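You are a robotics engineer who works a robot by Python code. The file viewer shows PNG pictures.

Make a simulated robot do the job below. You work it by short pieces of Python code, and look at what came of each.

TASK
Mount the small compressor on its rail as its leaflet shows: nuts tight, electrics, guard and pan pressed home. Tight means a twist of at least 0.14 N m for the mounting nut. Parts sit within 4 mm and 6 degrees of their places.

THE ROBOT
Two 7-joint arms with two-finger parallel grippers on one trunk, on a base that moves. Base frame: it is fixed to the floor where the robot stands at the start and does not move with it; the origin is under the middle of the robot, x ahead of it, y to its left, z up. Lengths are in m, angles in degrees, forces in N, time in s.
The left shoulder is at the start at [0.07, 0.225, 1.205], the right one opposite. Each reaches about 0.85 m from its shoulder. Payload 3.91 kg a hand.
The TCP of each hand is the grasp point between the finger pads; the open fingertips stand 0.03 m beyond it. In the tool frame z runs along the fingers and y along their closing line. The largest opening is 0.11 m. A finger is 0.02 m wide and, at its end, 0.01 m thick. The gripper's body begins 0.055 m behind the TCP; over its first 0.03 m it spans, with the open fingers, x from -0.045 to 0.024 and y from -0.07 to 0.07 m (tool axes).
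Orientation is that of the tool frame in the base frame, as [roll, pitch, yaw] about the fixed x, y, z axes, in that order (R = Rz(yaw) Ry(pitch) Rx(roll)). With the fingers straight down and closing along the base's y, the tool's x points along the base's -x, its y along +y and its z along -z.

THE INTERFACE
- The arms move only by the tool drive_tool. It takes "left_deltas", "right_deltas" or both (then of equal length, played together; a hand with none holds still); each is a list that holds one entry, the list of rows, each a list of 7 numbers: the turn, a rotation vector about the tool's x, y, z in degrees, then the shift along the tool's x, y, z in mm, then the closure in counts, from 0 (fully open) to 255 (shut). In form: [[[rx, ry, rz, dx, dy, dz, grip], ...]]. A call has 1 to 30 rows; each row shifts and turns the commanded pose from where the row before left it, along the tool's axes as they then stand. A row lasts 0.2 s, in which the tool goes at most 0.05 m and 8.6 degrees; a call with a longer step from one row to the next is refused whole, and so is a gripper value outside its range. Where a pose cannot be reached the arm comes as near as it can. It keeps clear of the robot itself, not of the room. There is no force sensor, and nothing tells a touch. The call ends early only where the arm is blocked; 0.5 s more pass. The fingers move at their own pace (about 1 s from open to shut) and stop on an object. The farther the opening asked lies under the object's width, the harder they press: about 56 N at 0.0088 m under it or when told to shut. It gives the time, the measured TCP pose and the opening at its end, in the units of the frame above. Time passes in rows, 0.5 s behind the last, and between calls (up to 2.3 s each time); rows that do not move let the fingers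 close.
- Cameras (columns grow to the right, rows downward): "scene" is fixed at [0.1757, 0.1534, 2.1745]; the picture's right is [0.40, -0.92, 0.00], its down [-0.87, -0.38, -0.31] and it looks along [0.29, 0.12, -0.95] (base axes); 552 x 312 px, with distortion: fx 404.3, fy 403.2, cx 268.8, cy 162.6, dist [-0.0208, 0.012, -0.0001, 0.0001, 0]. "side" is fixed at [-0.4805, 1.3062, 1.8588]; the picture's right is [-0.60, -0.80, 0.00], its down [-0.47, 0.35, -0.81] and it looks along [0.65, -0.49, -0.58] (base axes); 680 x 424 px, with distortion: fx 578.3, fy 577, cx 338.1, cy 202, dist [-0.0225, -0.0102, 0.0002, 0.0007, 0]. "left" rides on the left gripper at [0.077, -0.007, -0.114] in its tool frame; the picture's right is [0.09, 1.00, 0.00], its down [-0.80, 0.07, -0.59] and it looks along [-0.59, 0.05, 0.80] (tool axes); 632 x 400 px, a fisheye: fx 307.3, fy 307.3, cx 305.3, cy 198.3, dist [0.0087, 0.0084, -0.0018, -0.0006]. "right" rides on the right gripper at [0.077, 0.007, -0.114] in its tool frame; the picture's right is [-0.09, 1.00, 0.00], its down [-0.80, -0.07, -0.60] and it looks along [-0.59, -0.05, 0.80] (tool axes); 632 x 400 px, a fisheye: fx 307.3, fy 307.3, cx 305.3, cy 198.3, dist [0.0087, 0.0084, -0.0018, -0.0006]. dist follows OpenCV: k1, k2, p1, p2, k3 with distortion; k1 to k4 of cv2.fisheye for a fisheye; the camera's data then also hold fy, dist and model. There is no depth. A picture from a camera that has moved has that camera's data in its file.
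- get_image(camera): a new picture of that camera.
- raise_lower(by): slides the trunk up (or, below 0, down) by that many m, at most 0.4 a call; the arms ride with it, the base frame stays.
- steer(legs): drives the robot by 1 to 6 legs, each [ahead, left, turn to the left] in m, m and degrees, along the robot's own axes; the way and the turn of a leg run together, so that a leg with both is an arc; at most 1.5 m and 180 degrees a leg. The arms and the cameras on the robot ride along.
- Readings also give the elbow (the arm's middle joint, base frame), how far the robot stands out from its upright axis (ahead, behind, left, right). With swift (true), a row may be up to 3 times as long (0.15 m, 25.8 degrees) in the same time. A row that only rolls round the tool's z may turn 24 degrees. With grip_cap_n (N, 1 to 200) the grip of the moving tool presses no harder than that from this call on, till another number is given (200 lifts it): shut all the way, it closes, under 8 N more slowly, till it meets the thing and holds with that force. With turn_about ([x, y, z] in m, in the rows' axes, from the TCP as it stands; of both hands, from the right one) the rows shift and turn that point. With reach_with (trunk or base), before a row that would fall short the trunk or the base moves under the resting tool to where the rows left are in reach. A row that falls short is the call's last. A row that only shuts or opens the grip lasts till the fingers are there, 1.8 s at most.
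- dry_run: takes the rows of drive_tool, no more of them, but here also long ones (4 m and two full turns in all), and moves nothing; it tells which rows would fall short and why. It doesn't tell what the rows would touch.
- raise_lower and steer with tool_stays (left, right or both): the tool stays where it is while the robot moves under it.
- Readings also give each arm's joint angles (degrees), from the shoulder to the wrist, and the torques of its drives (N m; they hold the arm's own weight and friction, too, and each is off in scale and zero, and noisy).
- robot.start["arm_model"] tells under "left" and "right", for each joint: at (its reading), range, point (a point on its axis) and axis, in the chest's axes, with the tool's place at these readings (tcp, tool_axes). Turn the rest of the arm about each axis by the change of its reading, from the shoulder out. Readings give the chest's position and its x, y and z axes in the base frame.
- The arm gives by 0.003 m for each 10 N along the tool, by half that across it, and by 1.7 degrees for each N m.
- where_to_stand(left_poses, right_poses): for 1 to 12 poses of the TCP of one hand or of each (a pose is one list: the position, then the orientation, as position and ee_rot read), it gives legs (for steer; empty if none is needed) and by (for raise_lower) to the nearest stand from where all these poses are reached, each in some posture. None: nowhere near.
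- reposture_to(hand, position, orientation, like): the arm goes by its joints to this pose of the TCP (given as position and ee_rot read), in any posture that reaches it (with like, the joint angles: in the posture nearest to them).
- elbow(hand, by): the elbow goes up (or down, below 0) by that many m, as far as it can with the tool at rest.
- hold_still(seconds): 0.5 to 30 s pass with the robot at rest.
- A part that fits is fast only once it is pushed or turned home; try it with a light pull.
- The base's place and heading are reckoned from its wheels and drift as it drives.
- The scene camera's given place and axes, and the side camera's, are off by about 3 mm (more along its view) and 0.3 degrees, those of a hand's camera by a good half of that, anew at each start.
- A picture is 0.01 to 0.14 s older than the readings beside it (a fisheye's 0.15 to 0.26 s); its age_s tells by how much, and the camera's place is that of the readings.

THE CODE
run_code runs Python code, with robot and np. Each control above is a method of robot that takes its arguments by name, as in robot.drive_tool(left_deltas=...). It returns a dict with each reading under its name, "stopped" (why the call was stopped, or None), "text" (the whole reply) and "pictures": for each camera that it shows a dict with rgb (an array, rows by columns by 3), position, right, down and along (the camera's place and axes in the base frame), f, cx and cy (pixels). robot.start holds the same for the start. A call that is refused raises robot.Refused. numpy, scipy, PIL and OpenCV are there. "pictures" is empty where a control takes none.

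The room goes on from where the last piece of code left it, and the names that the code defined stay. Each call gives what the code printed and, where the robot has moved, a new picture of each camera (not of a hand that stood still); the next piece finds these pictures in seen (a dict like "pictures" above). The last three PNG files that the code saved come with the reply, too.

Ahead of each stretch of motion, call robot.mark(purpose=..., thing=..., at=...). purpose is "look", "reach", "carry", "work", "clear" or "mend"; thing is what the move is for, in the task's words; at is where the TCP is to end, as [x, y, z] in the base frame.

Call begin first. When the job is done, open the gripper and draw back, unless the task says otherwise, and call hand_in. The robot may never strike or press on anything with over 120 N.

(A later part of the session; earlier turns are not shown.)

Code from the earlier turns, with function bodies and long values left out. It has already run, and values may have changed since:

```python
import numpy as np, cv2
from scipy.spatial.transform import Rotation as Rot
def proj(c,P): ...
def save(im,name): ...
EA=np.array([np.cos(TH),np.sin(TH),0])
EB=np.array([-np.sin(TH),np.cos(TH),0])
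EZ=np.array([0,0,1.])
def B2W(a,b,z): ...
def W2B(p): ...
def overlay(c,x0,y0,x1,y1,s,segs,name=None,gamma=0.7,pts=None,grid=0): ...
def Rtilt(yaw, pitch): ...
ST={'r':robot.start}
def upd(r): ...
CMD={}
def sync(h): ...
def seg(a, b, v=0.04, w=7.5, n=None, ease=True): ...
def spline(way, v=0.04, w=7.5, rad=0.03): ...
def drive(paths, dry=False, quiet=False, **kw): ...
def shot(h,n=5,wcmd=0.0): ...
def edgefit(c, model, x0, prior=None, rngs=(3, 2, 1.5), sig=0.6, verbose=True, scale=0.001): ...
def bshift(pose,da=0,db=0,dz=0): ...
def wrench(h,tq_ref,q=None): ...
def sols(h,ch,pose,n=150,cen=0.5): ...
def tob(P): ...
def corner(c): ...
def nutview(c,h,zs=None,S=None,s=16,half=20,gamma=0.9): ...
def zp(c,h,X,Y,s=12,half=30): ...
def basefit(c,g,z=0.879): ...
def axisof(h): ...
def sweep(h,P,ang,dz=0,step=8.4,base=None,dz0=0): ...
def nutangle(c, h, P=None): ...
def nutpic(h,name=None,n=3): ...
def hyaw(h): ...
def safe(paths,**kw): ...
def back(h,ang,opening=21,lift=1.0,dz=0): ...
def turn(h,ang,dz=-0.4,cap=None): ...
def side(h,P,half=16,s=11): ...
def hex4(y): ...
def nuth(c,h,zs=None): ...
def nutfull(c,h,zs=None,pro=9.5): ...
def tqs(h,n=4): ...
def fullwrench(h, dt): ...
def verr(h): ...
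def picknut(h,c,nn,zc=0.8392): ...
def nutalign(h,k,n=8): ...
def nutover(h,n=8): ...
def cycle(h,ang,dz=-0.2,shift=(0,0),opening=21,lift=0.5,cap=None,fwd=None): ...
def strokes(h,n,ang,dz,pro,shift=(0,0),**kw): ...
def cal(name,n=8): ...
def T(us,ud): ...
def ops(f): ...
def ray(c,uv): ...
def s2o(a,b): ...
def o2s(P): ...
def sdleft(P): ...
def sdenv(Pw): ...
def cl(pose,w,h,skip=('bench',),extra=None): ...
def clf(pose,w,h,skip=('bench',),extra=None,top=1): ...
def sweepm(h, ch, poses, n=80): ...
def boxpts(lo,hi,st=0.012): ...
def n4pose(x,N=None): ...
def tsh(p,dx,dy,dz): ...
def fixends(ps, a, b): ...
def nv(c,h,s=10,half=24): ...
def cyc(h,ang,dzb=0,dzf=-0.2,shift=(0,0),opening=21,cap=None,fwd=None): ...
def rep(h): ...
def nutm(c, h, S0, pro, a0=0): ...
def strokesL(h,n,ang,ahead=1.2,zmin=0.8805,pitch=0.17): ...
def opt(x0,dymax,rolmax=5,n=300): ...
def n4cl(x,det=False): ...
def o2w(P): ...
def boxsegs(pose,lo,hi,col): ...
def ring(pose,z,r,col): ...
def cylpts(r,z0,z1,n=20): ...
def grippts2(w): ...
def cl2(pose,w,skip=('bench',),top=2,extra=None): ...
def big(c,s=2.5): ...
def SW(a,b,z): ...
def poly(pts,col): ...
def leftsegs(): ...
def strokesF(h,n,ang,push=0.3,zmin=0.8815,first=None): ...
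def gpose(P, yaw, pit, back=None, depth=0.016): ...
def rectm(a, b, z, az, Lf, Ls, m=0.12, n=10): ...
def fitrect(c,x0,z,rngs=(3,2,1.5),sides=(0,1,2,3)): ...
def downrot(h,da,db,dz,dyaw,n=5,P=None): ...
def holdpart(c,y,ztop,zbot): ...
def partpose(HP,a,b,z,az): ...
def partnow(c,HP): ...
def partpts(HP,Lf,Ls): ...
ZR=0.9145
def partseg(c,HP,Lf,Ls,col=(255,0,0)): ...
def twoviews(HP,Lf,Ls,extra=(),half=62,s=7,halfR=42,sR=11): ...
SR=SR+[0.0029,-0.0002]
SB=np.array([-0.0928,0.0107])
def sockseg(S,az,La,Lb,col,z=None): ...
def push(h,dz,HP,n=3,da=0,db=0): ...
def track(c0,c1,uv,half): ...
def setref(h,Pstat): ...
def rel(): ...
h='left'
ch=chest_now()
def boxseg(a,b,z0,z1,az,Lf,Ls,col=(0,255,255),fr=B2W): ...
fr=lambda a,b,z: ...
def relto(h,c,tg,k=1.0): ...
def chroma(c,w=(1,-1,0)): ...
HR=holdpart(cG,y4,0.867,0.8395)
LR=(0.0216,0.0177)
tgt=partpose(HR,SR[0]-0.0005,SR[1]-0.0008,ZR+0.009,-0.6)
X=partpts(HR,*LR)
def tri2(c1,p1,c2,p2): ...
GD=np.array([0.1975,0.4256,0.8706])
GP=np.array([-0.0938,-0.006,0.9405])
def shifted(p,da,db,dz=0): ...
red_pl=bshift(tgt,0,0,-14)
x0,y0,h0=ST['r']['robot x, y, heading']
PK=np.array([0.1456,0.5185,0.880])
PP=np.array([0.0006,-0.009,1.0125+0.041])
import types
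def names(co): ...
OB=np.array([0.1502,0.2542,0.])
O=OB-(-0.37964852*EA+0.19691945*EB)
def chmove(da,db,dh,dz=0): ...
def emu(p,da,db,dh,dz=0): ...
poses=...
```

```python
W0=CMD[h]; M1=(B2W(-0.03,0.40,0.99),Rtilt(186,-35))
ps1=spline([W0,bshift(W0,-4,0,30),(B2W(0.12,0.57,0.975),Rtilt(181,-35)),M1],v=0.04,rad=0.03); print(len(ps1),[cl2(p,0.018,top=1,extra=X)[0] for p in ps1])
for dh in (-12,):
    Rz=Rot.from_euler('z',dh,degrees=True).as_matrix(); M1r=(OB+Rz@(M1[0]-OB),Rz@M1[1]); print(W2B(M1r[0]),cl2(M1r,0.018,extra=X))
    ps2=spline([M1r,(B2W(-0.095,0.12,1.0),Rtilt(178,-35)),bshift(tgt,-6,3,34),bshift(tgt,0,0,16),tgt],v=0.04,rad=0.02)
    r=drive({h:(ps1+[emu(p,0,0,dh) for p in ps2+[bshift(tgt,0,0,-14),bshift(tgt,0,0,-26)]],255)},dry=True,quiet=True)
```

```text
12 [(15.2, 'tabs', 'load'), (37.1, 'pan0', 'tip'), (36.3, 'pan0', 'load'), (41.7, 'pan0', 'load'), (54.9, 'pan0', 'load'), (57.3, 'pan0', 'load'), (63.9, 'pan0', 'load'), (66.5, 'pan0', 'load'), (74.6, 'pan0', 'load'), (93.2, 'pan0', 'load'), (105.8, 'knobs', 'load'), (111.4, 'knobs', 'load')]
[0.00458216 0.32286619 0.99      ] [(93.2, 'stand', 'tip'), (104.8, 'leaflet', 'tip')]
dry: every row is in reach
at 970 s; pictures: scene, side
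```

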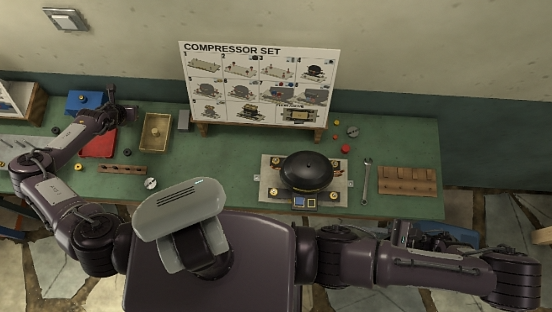

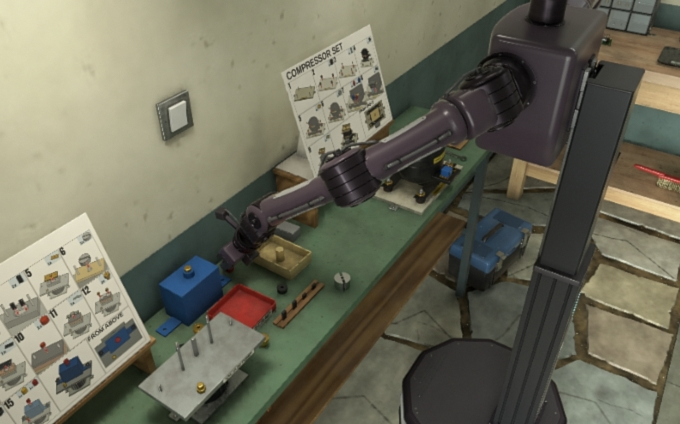

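```python
crA=shot('right',n=10)
robot.mark(purpose='carry',thing='red overload',at=tgt[0].round(4).tolist())
safe({h:(ps1,255)})
r=upd(robot.steer(legs=[[0,0,-12]],tool_stays='right')); sync('left'); sync('right'); print(r['robot x, y, heading'],r['stopped'])
print(W2B(CMD['left'][0]),hyaw('left'),W2B(CMD['right'][0]),r['right_joint angles'])
crB=shot('right',n=10); c=shot(h,n=6); cC=c
u,v=proj(crA,B2W(SB[0],-0.008,0.92))[0]; bx=(int(u)-45,int(v)-45,int(u)+45,int(v)+45); sg=sockseg(SB,-2,0.0293,0.0339,(0,255,255))+sockseg(SR,-2,0.0272,0.0241,(0,255,255))
save(np.hstack([overlay(crA,*bx,10,sg,gamma=0.7),overlay(crB,*bx,10,sg,gamma=0.7)]),'b.png')
```

```text
dry: every row is in reach
left abz [-30.4 401.8 990.9] err [-0.4  1.8  0.9] [-0.13 -0.    0.05] w 16.8 q [56, 71, -107, 136, -11, -66, -70] tq [6.25, 4.04, 5.47, 5.36, 0.7, -0.22, -0.01]
[0.1507, 0.2565, 7.9] None
[0.00299505 0.32345208 0.9912    ] 173.82557051268867 [-0.20969379 -0.18737372  1.0384    ] [12.5, 101.4, -67.8, 105.7, -21.1, 63.8, -165.7]
at 975 s; pictures: scene, left, side, b.png
```

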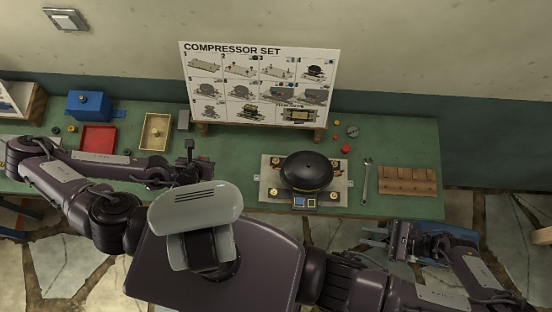

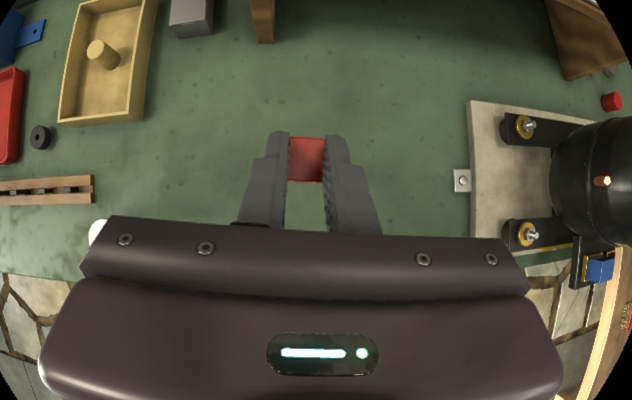

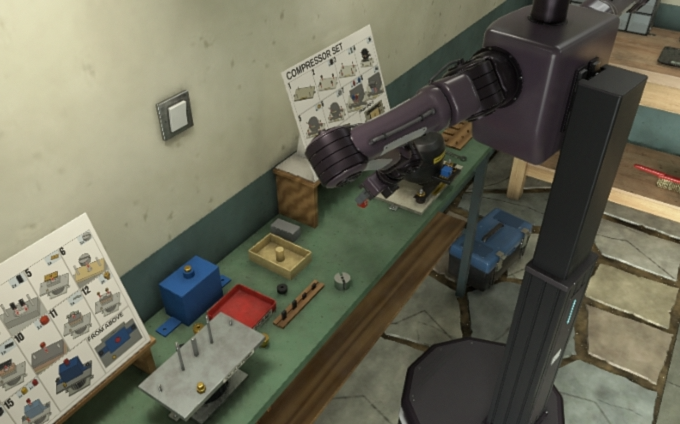

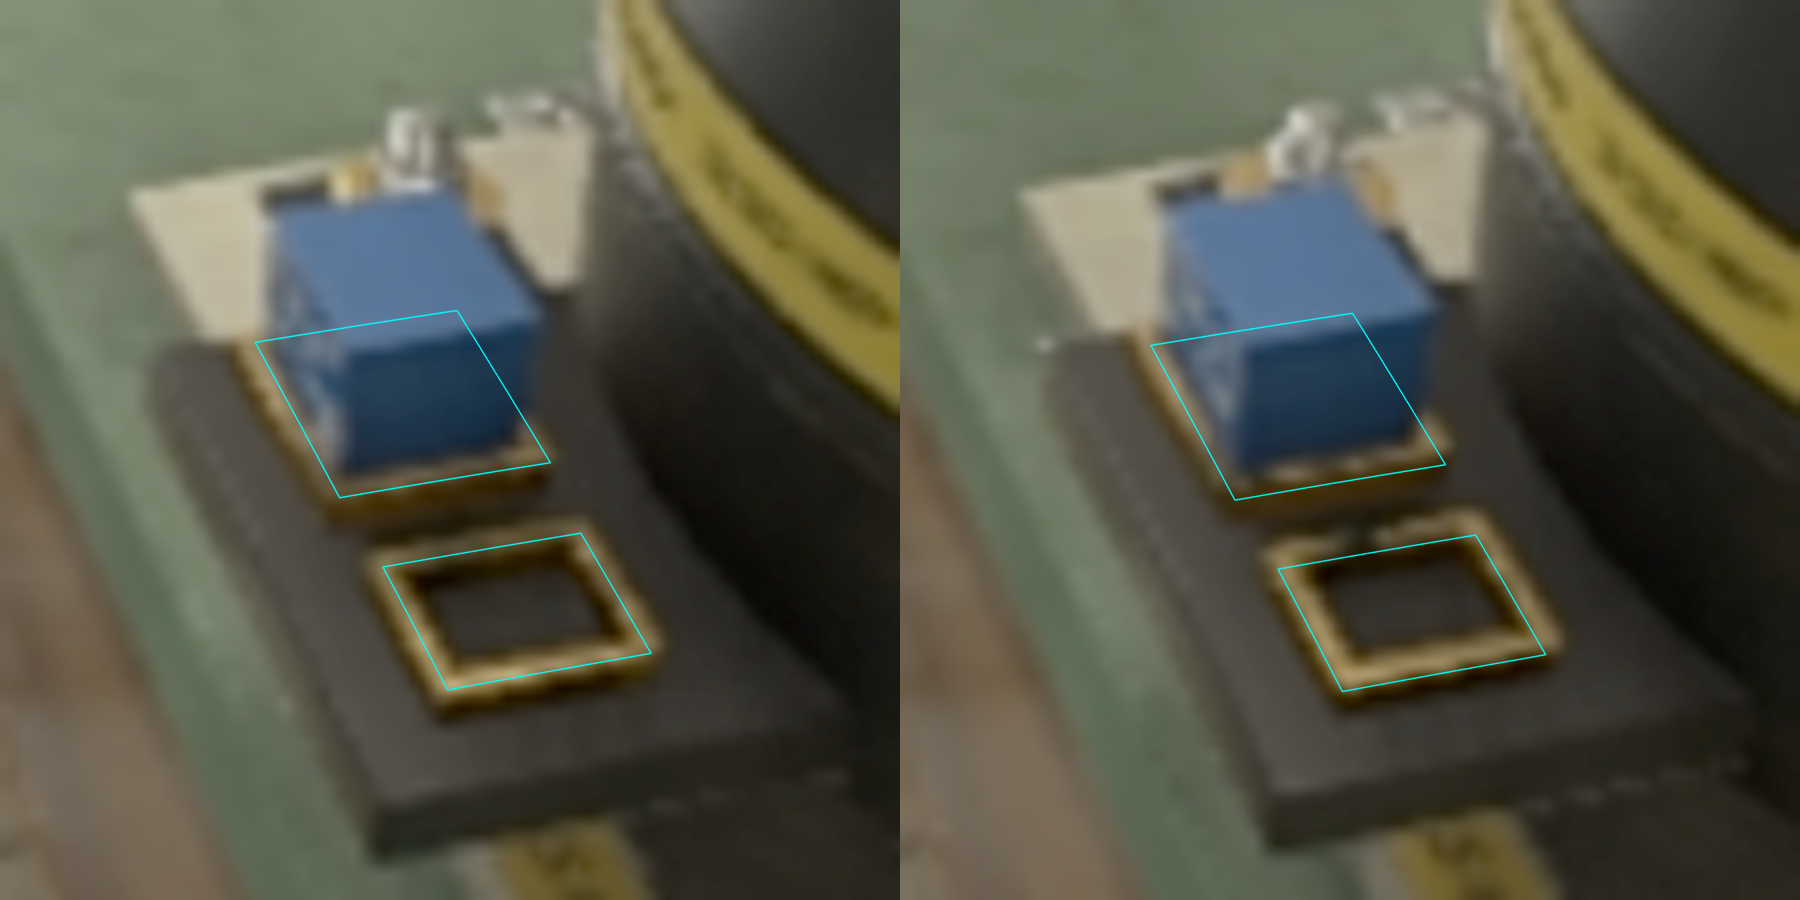

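```python
ps2=spline([CMD[h],(B2W(-0.095,0.12,1.0),Rtilt(178,-35)),bshift(tgt,-6,3,35),bshift(tgt,0,0,16),tgt],v=0.035,rad=0.018)
for p in ps2[-7:]: print((W2B(p[0]+p[1]@HR['o'])*1000).round(),cl2(p,0.018,top=1,extra=X))
last=ps2[-2]; ps2=ps2[:-1]+seg(last,tgt,n=2,ease=False)
safe({h:(ps2,255)}); tq0=np.array(ST['r'][h+'_joint torques'])
c,cr=twoviews(HR,*LR)
```

```text
[-80. 124. 957.] [(58.5, 'shell', 'tip')]
[-87.  91. 958.] [(39.4, 'shell', 'tip')]
[-91.  57. 958.] [(25.5, 'shell', 'tip')]
[-95.  23. 958.] [(20.8, 'shell', 'tip')]
[-99. -11. 958.] [(22.9, 'shell', 'load')]
[-96. -28. 940.] [(17.6, 'shell', 'tip')]
[-94. -28. 924.] [(8.0, 'shelf', 'load')]
dry: every row is in reach
left abz [-107.3  -25.3  965.2] err [-1.2  3.  -1.1] [-0.09  0.04 -0.16] w 16.8 q [31, -5, -89, 89, -19, -101, -62] tq [7.5, -7.83, 5.02, 7.5, 0.44, -0.5, -0.02]
part [-96.28 -25.96 923.18] az -0.49 tilt [-0.05  0.18]
at 979 s; pictures: scene, left, side, a.png, b.png
```

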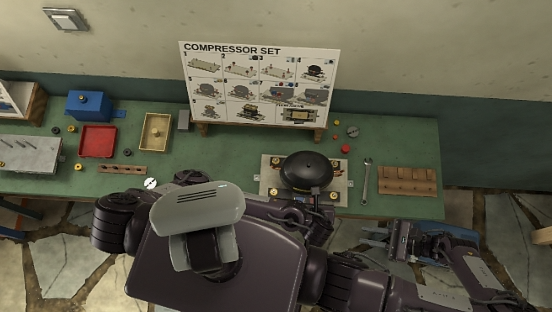

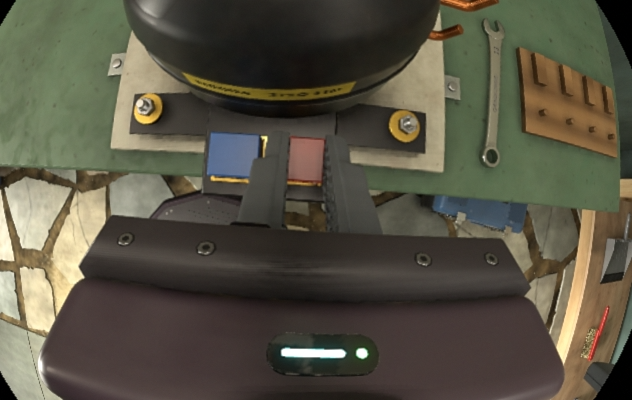

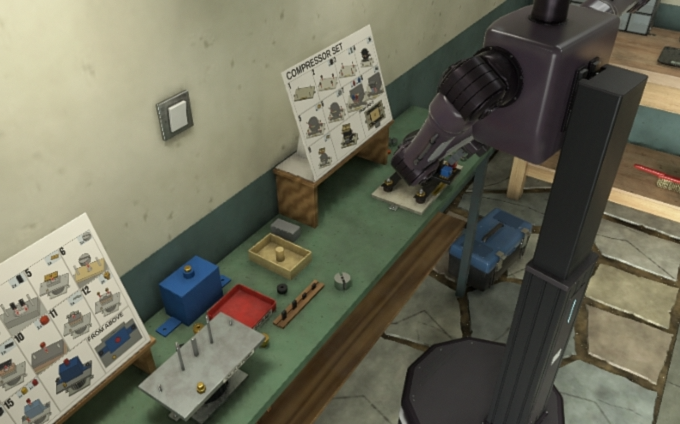

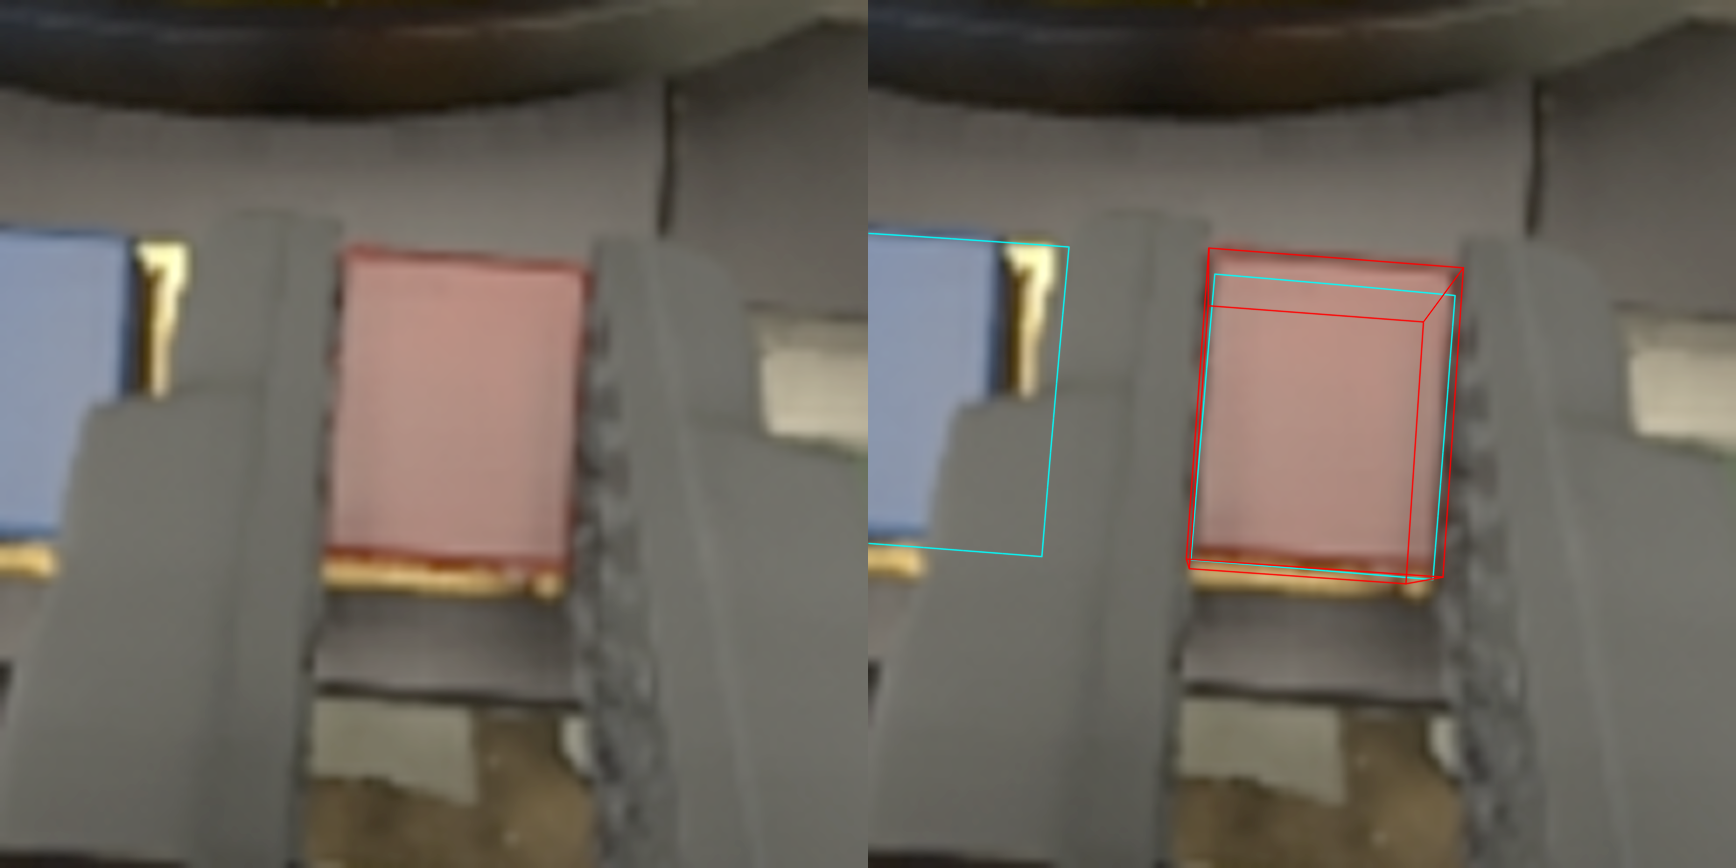

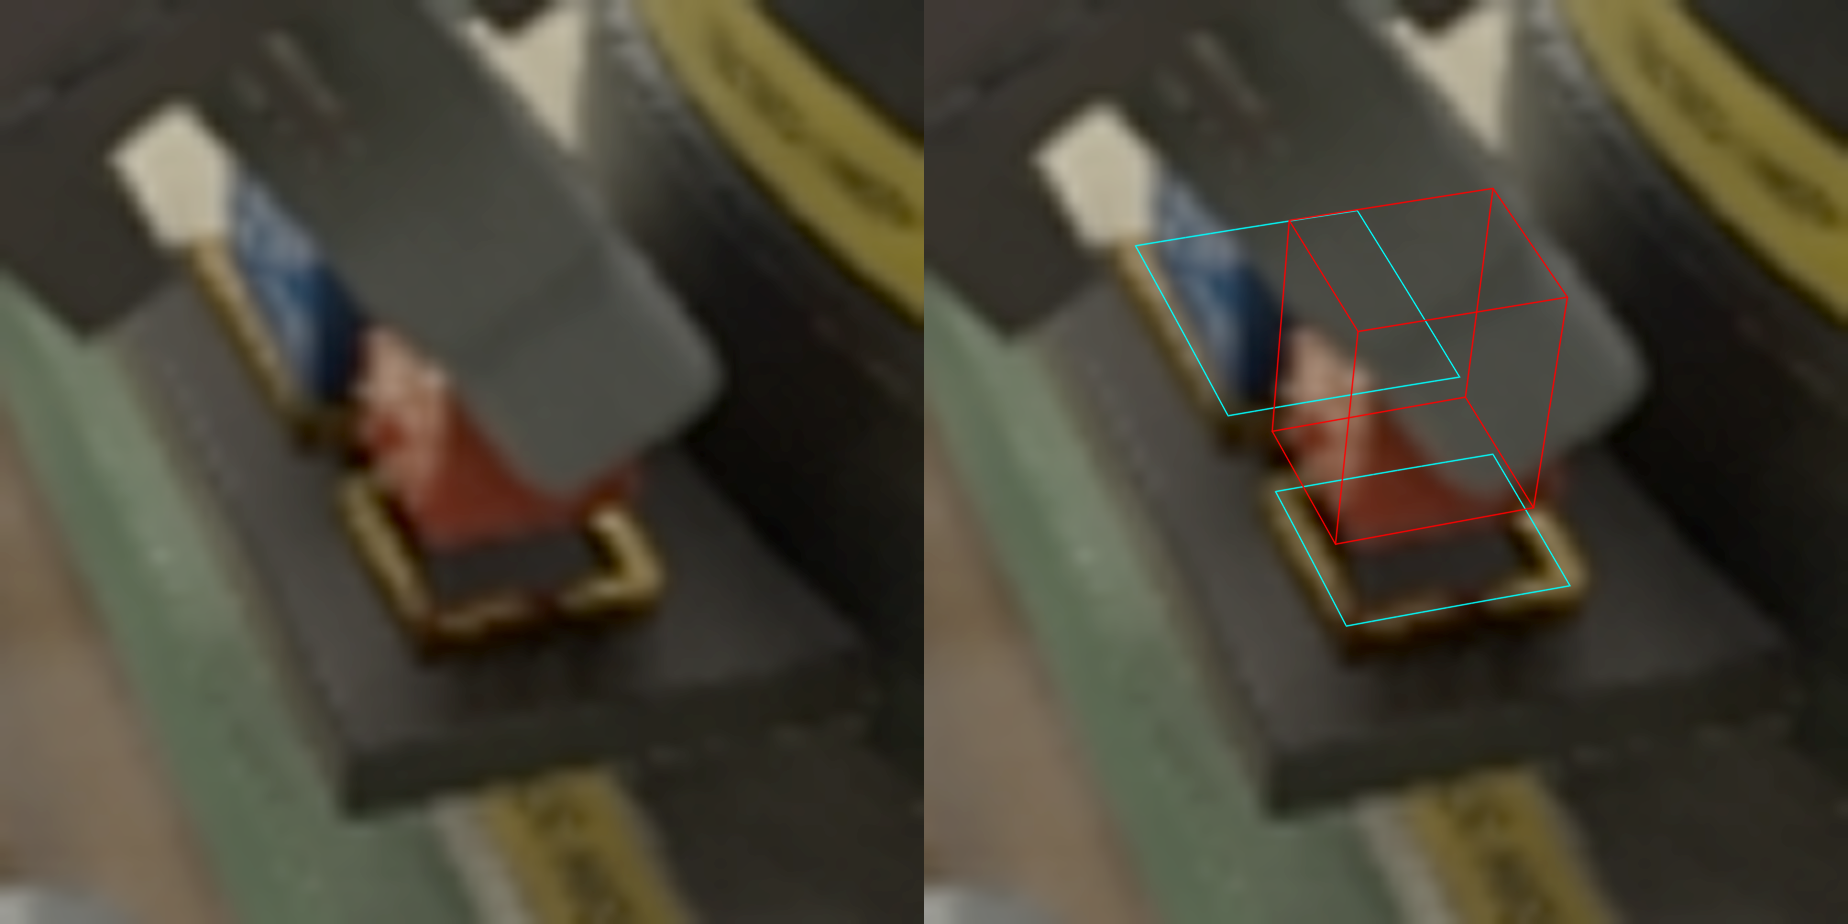

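```python
def sockfit(c,S0=None):
    S0=[-0.0935,0.0125] if S0 is None else S0
    cb=chroma(c,(-1,0,1)); yb=edgefit(cb,lambda y:[rectm(y[0],y[1],0.9382,y[2]*50,y[3],y[4],m=0.15)[i][sl] for i,sl in((0,slice(None)),(1,slice(None)),(2,slice(3,None)),(3,slice(6,None)))],[S0[0],S0[1],np.radians(-0.6)/50,0.0238,0.0276],rngs=(3,2,1.5))
    print('relay',(np.array(yb)*1000).round(2),np.degrees(yb[2]*50)); return np.array(yb)
yb=sockfit(c)
az=np.radians(-0.6); Sx=yb[:2]+np.array([0.0393*np.sin(az),-0.0393*np.cos(az)]); print('red socket',Sx*1000,'part',partnow(c,HR)[0]*1000)
u,v=proj(c,B2W(-0.094,-0.005,0.92))[0]; bx=(int(u)-75,int(v)-40,int(u)+65,int(v)+45)
sg=[(s,(255,255,0)) for s in rectm(yb[0],yb[1],0.9382,yb[2]*50,yb[3],yb[4],0)]+[(s,(0,255,255)) for s in rectm(yb[0],yb[1],ZR,az,0.0293,0.0331,0)]+[(s,(0,255,255)) for s in rectm(Sx[0],Sx[1],ZR,az,0.0272,0.0233,0)]
save(np.vstack([overlay(c,*bx,10,[],gamma=0.7),overlay(c,*bx,10,sg,gamma=0.7)]),'a.png')
```

```text
fit rms px 0.25 used [10, 10, 7, 4]
relay [-94.6   11.58  -0.29  23.52  28.19] -0.8226790562559788
red socket [-95.01112877 -27.72161352] part [-96.28468365 -25.96221959 923.17825616]
at 979 s; pictures: a.png
```

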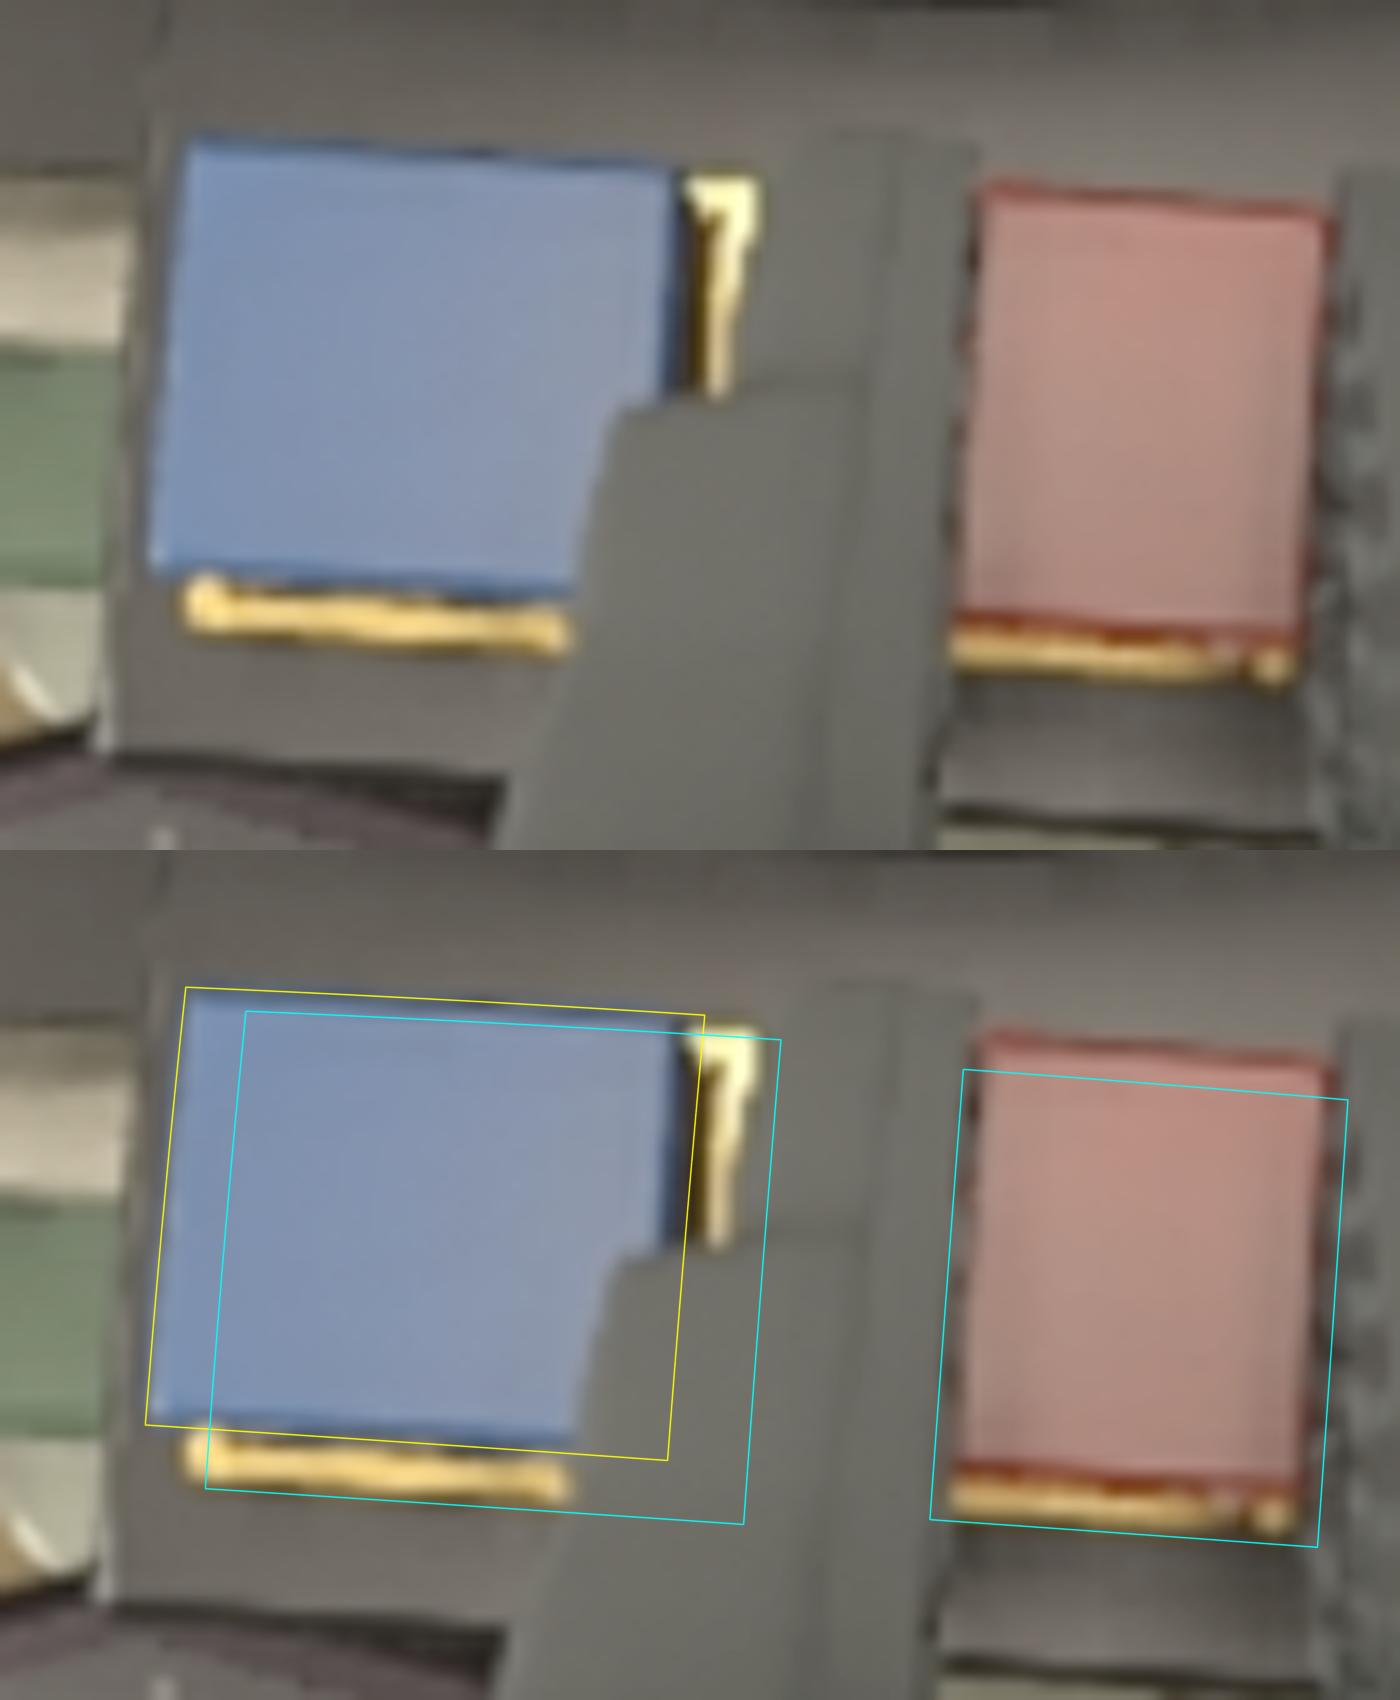

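```python
def look2():
    c=shot(h,n=8); cr=shot('right',n=10); P=partnow(c,HR); print('part',(P[0]*1000).round(2),'az %.2f'%P[1],P[2].round(2),'F',wrench(h,tq0).round(1))
    u,v=proj(c,B2W(*P[0]))[0]; bx=(int(u)-105,int(v)-45,int(u)+40,int(v)+40)
    sg=[(s,(0,255,255)) for s in rectm(Sx[0]+0.0004,Sx[1]+0.0393,ZR,az,0.0293,0.0331,0)]+[(s,(0,255,255)) for s in rectm(Sx[0],Sx[1],ZR,az,0.0272,0.0233,0)]+partseg(c,HR,*LR)
    save(np.vstack([overlay(c,*bx,10,[],gamma=0.7),overlay(c,*bx,10,sg,gamma=0.7)]),'a.png')
    u,v=proj(cr,B2W(*P[0]))[0]; bx=(int(u)-32,int(v)-32,int(u)+32,int(v)+32); save(np.hstack([overlay(cr,*bx,14,[],gamma=0.7),overlay(cr,*bx,14,sg,gamma=0.7)]),'b.png'); return c,cr
Sx=np.array([-0.0945,-0.0263])
safe({h:(downrot(h,1.5,0.3,-6.5,0,n=4),255)})
c,cr=look2()
```

```text
dry: every row is in reach
left abz [-105.8  -27.5  959.7] err [-1.3  0.6 -0.1] [-0.03  0.04 -0.24] w 16.8 q [31, -5, -90, 88, -19, -100, -62] tq [7.45, -8.46, 5.31, 7.27, 0.39, -0.37, -0.05]
part [-93.96 -26.81 916.83] az -0.48 [-0.07  0.14] F [ 0.4 -2.  -0.9]
at 980 s; pictures: scene, left, side, a.png, b.png
```

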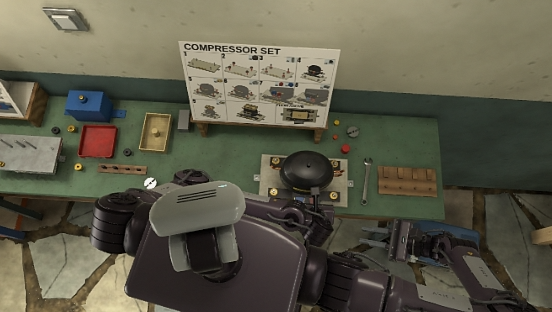

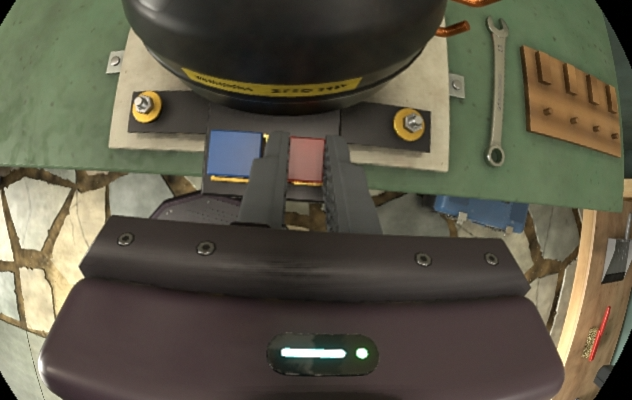

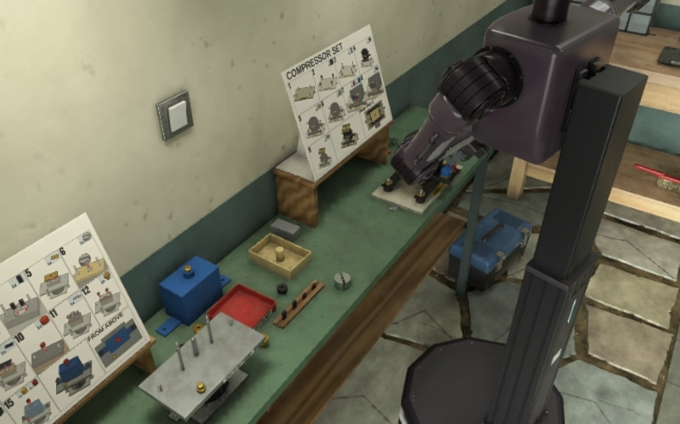

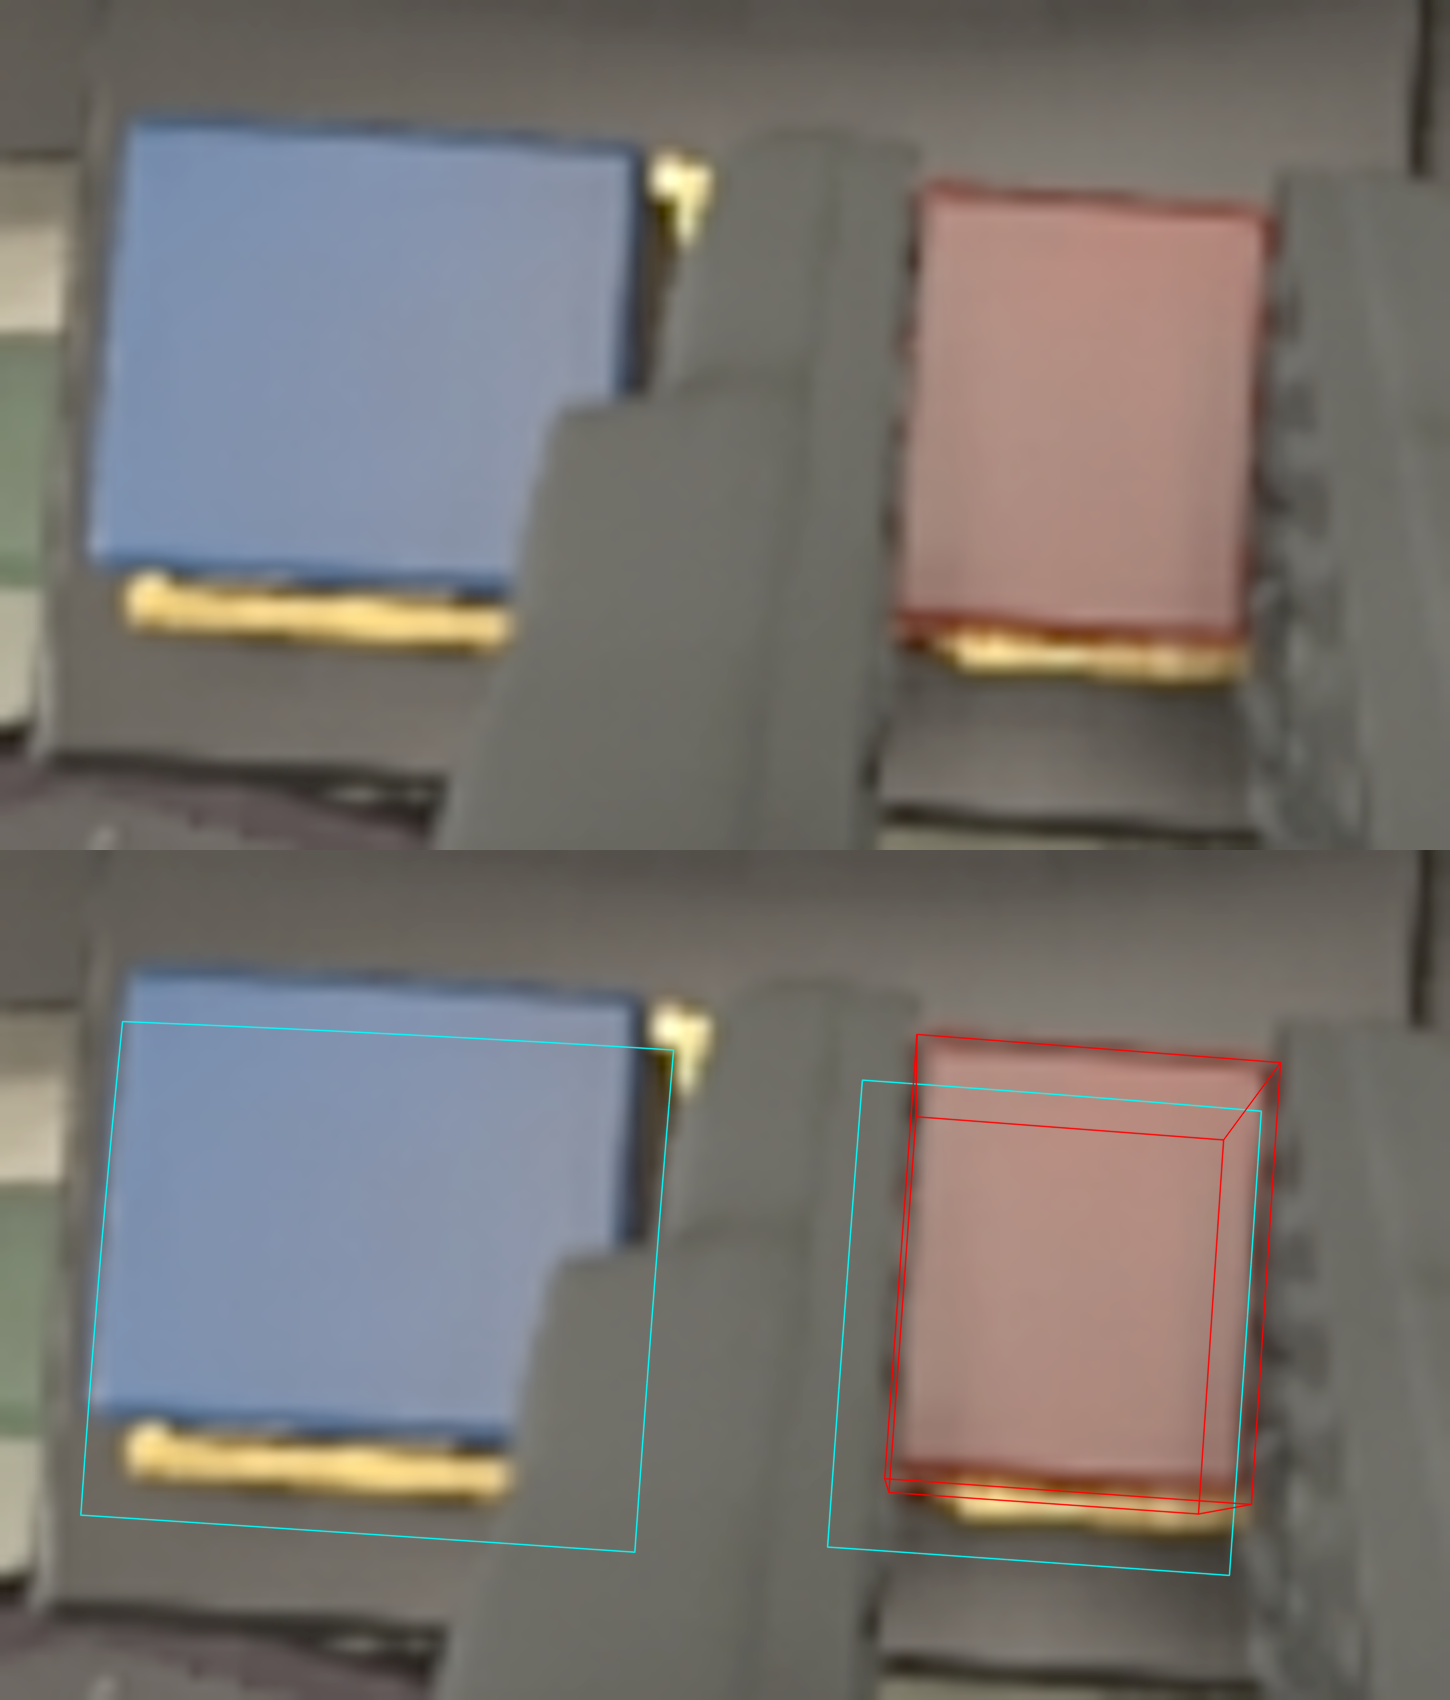

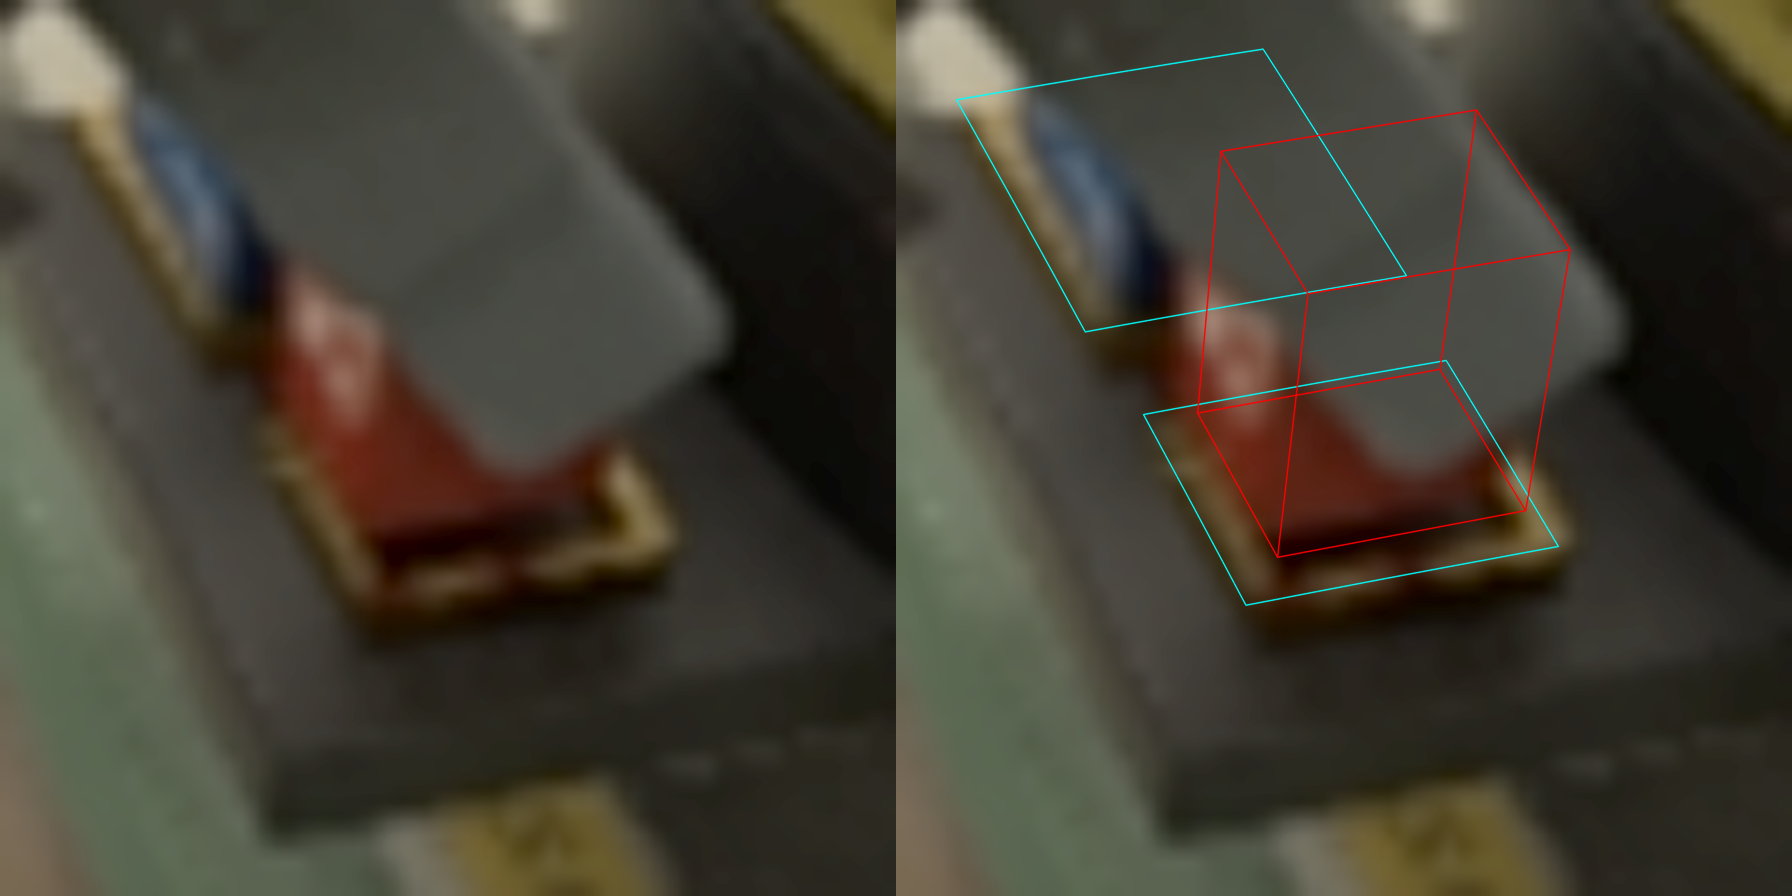

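```python
def rimoff(c,S):
    # where the blue socket's outer near edge, near-left corner and far-right corner are, in this picture's frame
    cy=chroma(c,(0.6,0.3,-0.9)); out=[]
    return cy
safe({h:(downrot(h,1.6,-1.8,-0.6,0,n=2),255)})
Sx=np.array([-0.0919,-0.0288])
c,cr=look2()
```

```text
dry: every row is in reach
left abz [-104.6  -27.1  959. ] err [-1.7  2.7 -0.2] [ 0.01  0.04 -0.16] w 16.8 q [32, -6, -90, 87, -19, -100, -62] tq [7.87, -8.36, 5.41, 7.35, 0.44, -0.32, -0.06]
part [-93.29 -27.29 916.72] az -0.45 [-0.06  0.07] F [ 0.9 -2.1 -0.5]
at 981 s; pictures: scene, side, a.png, b.png
```

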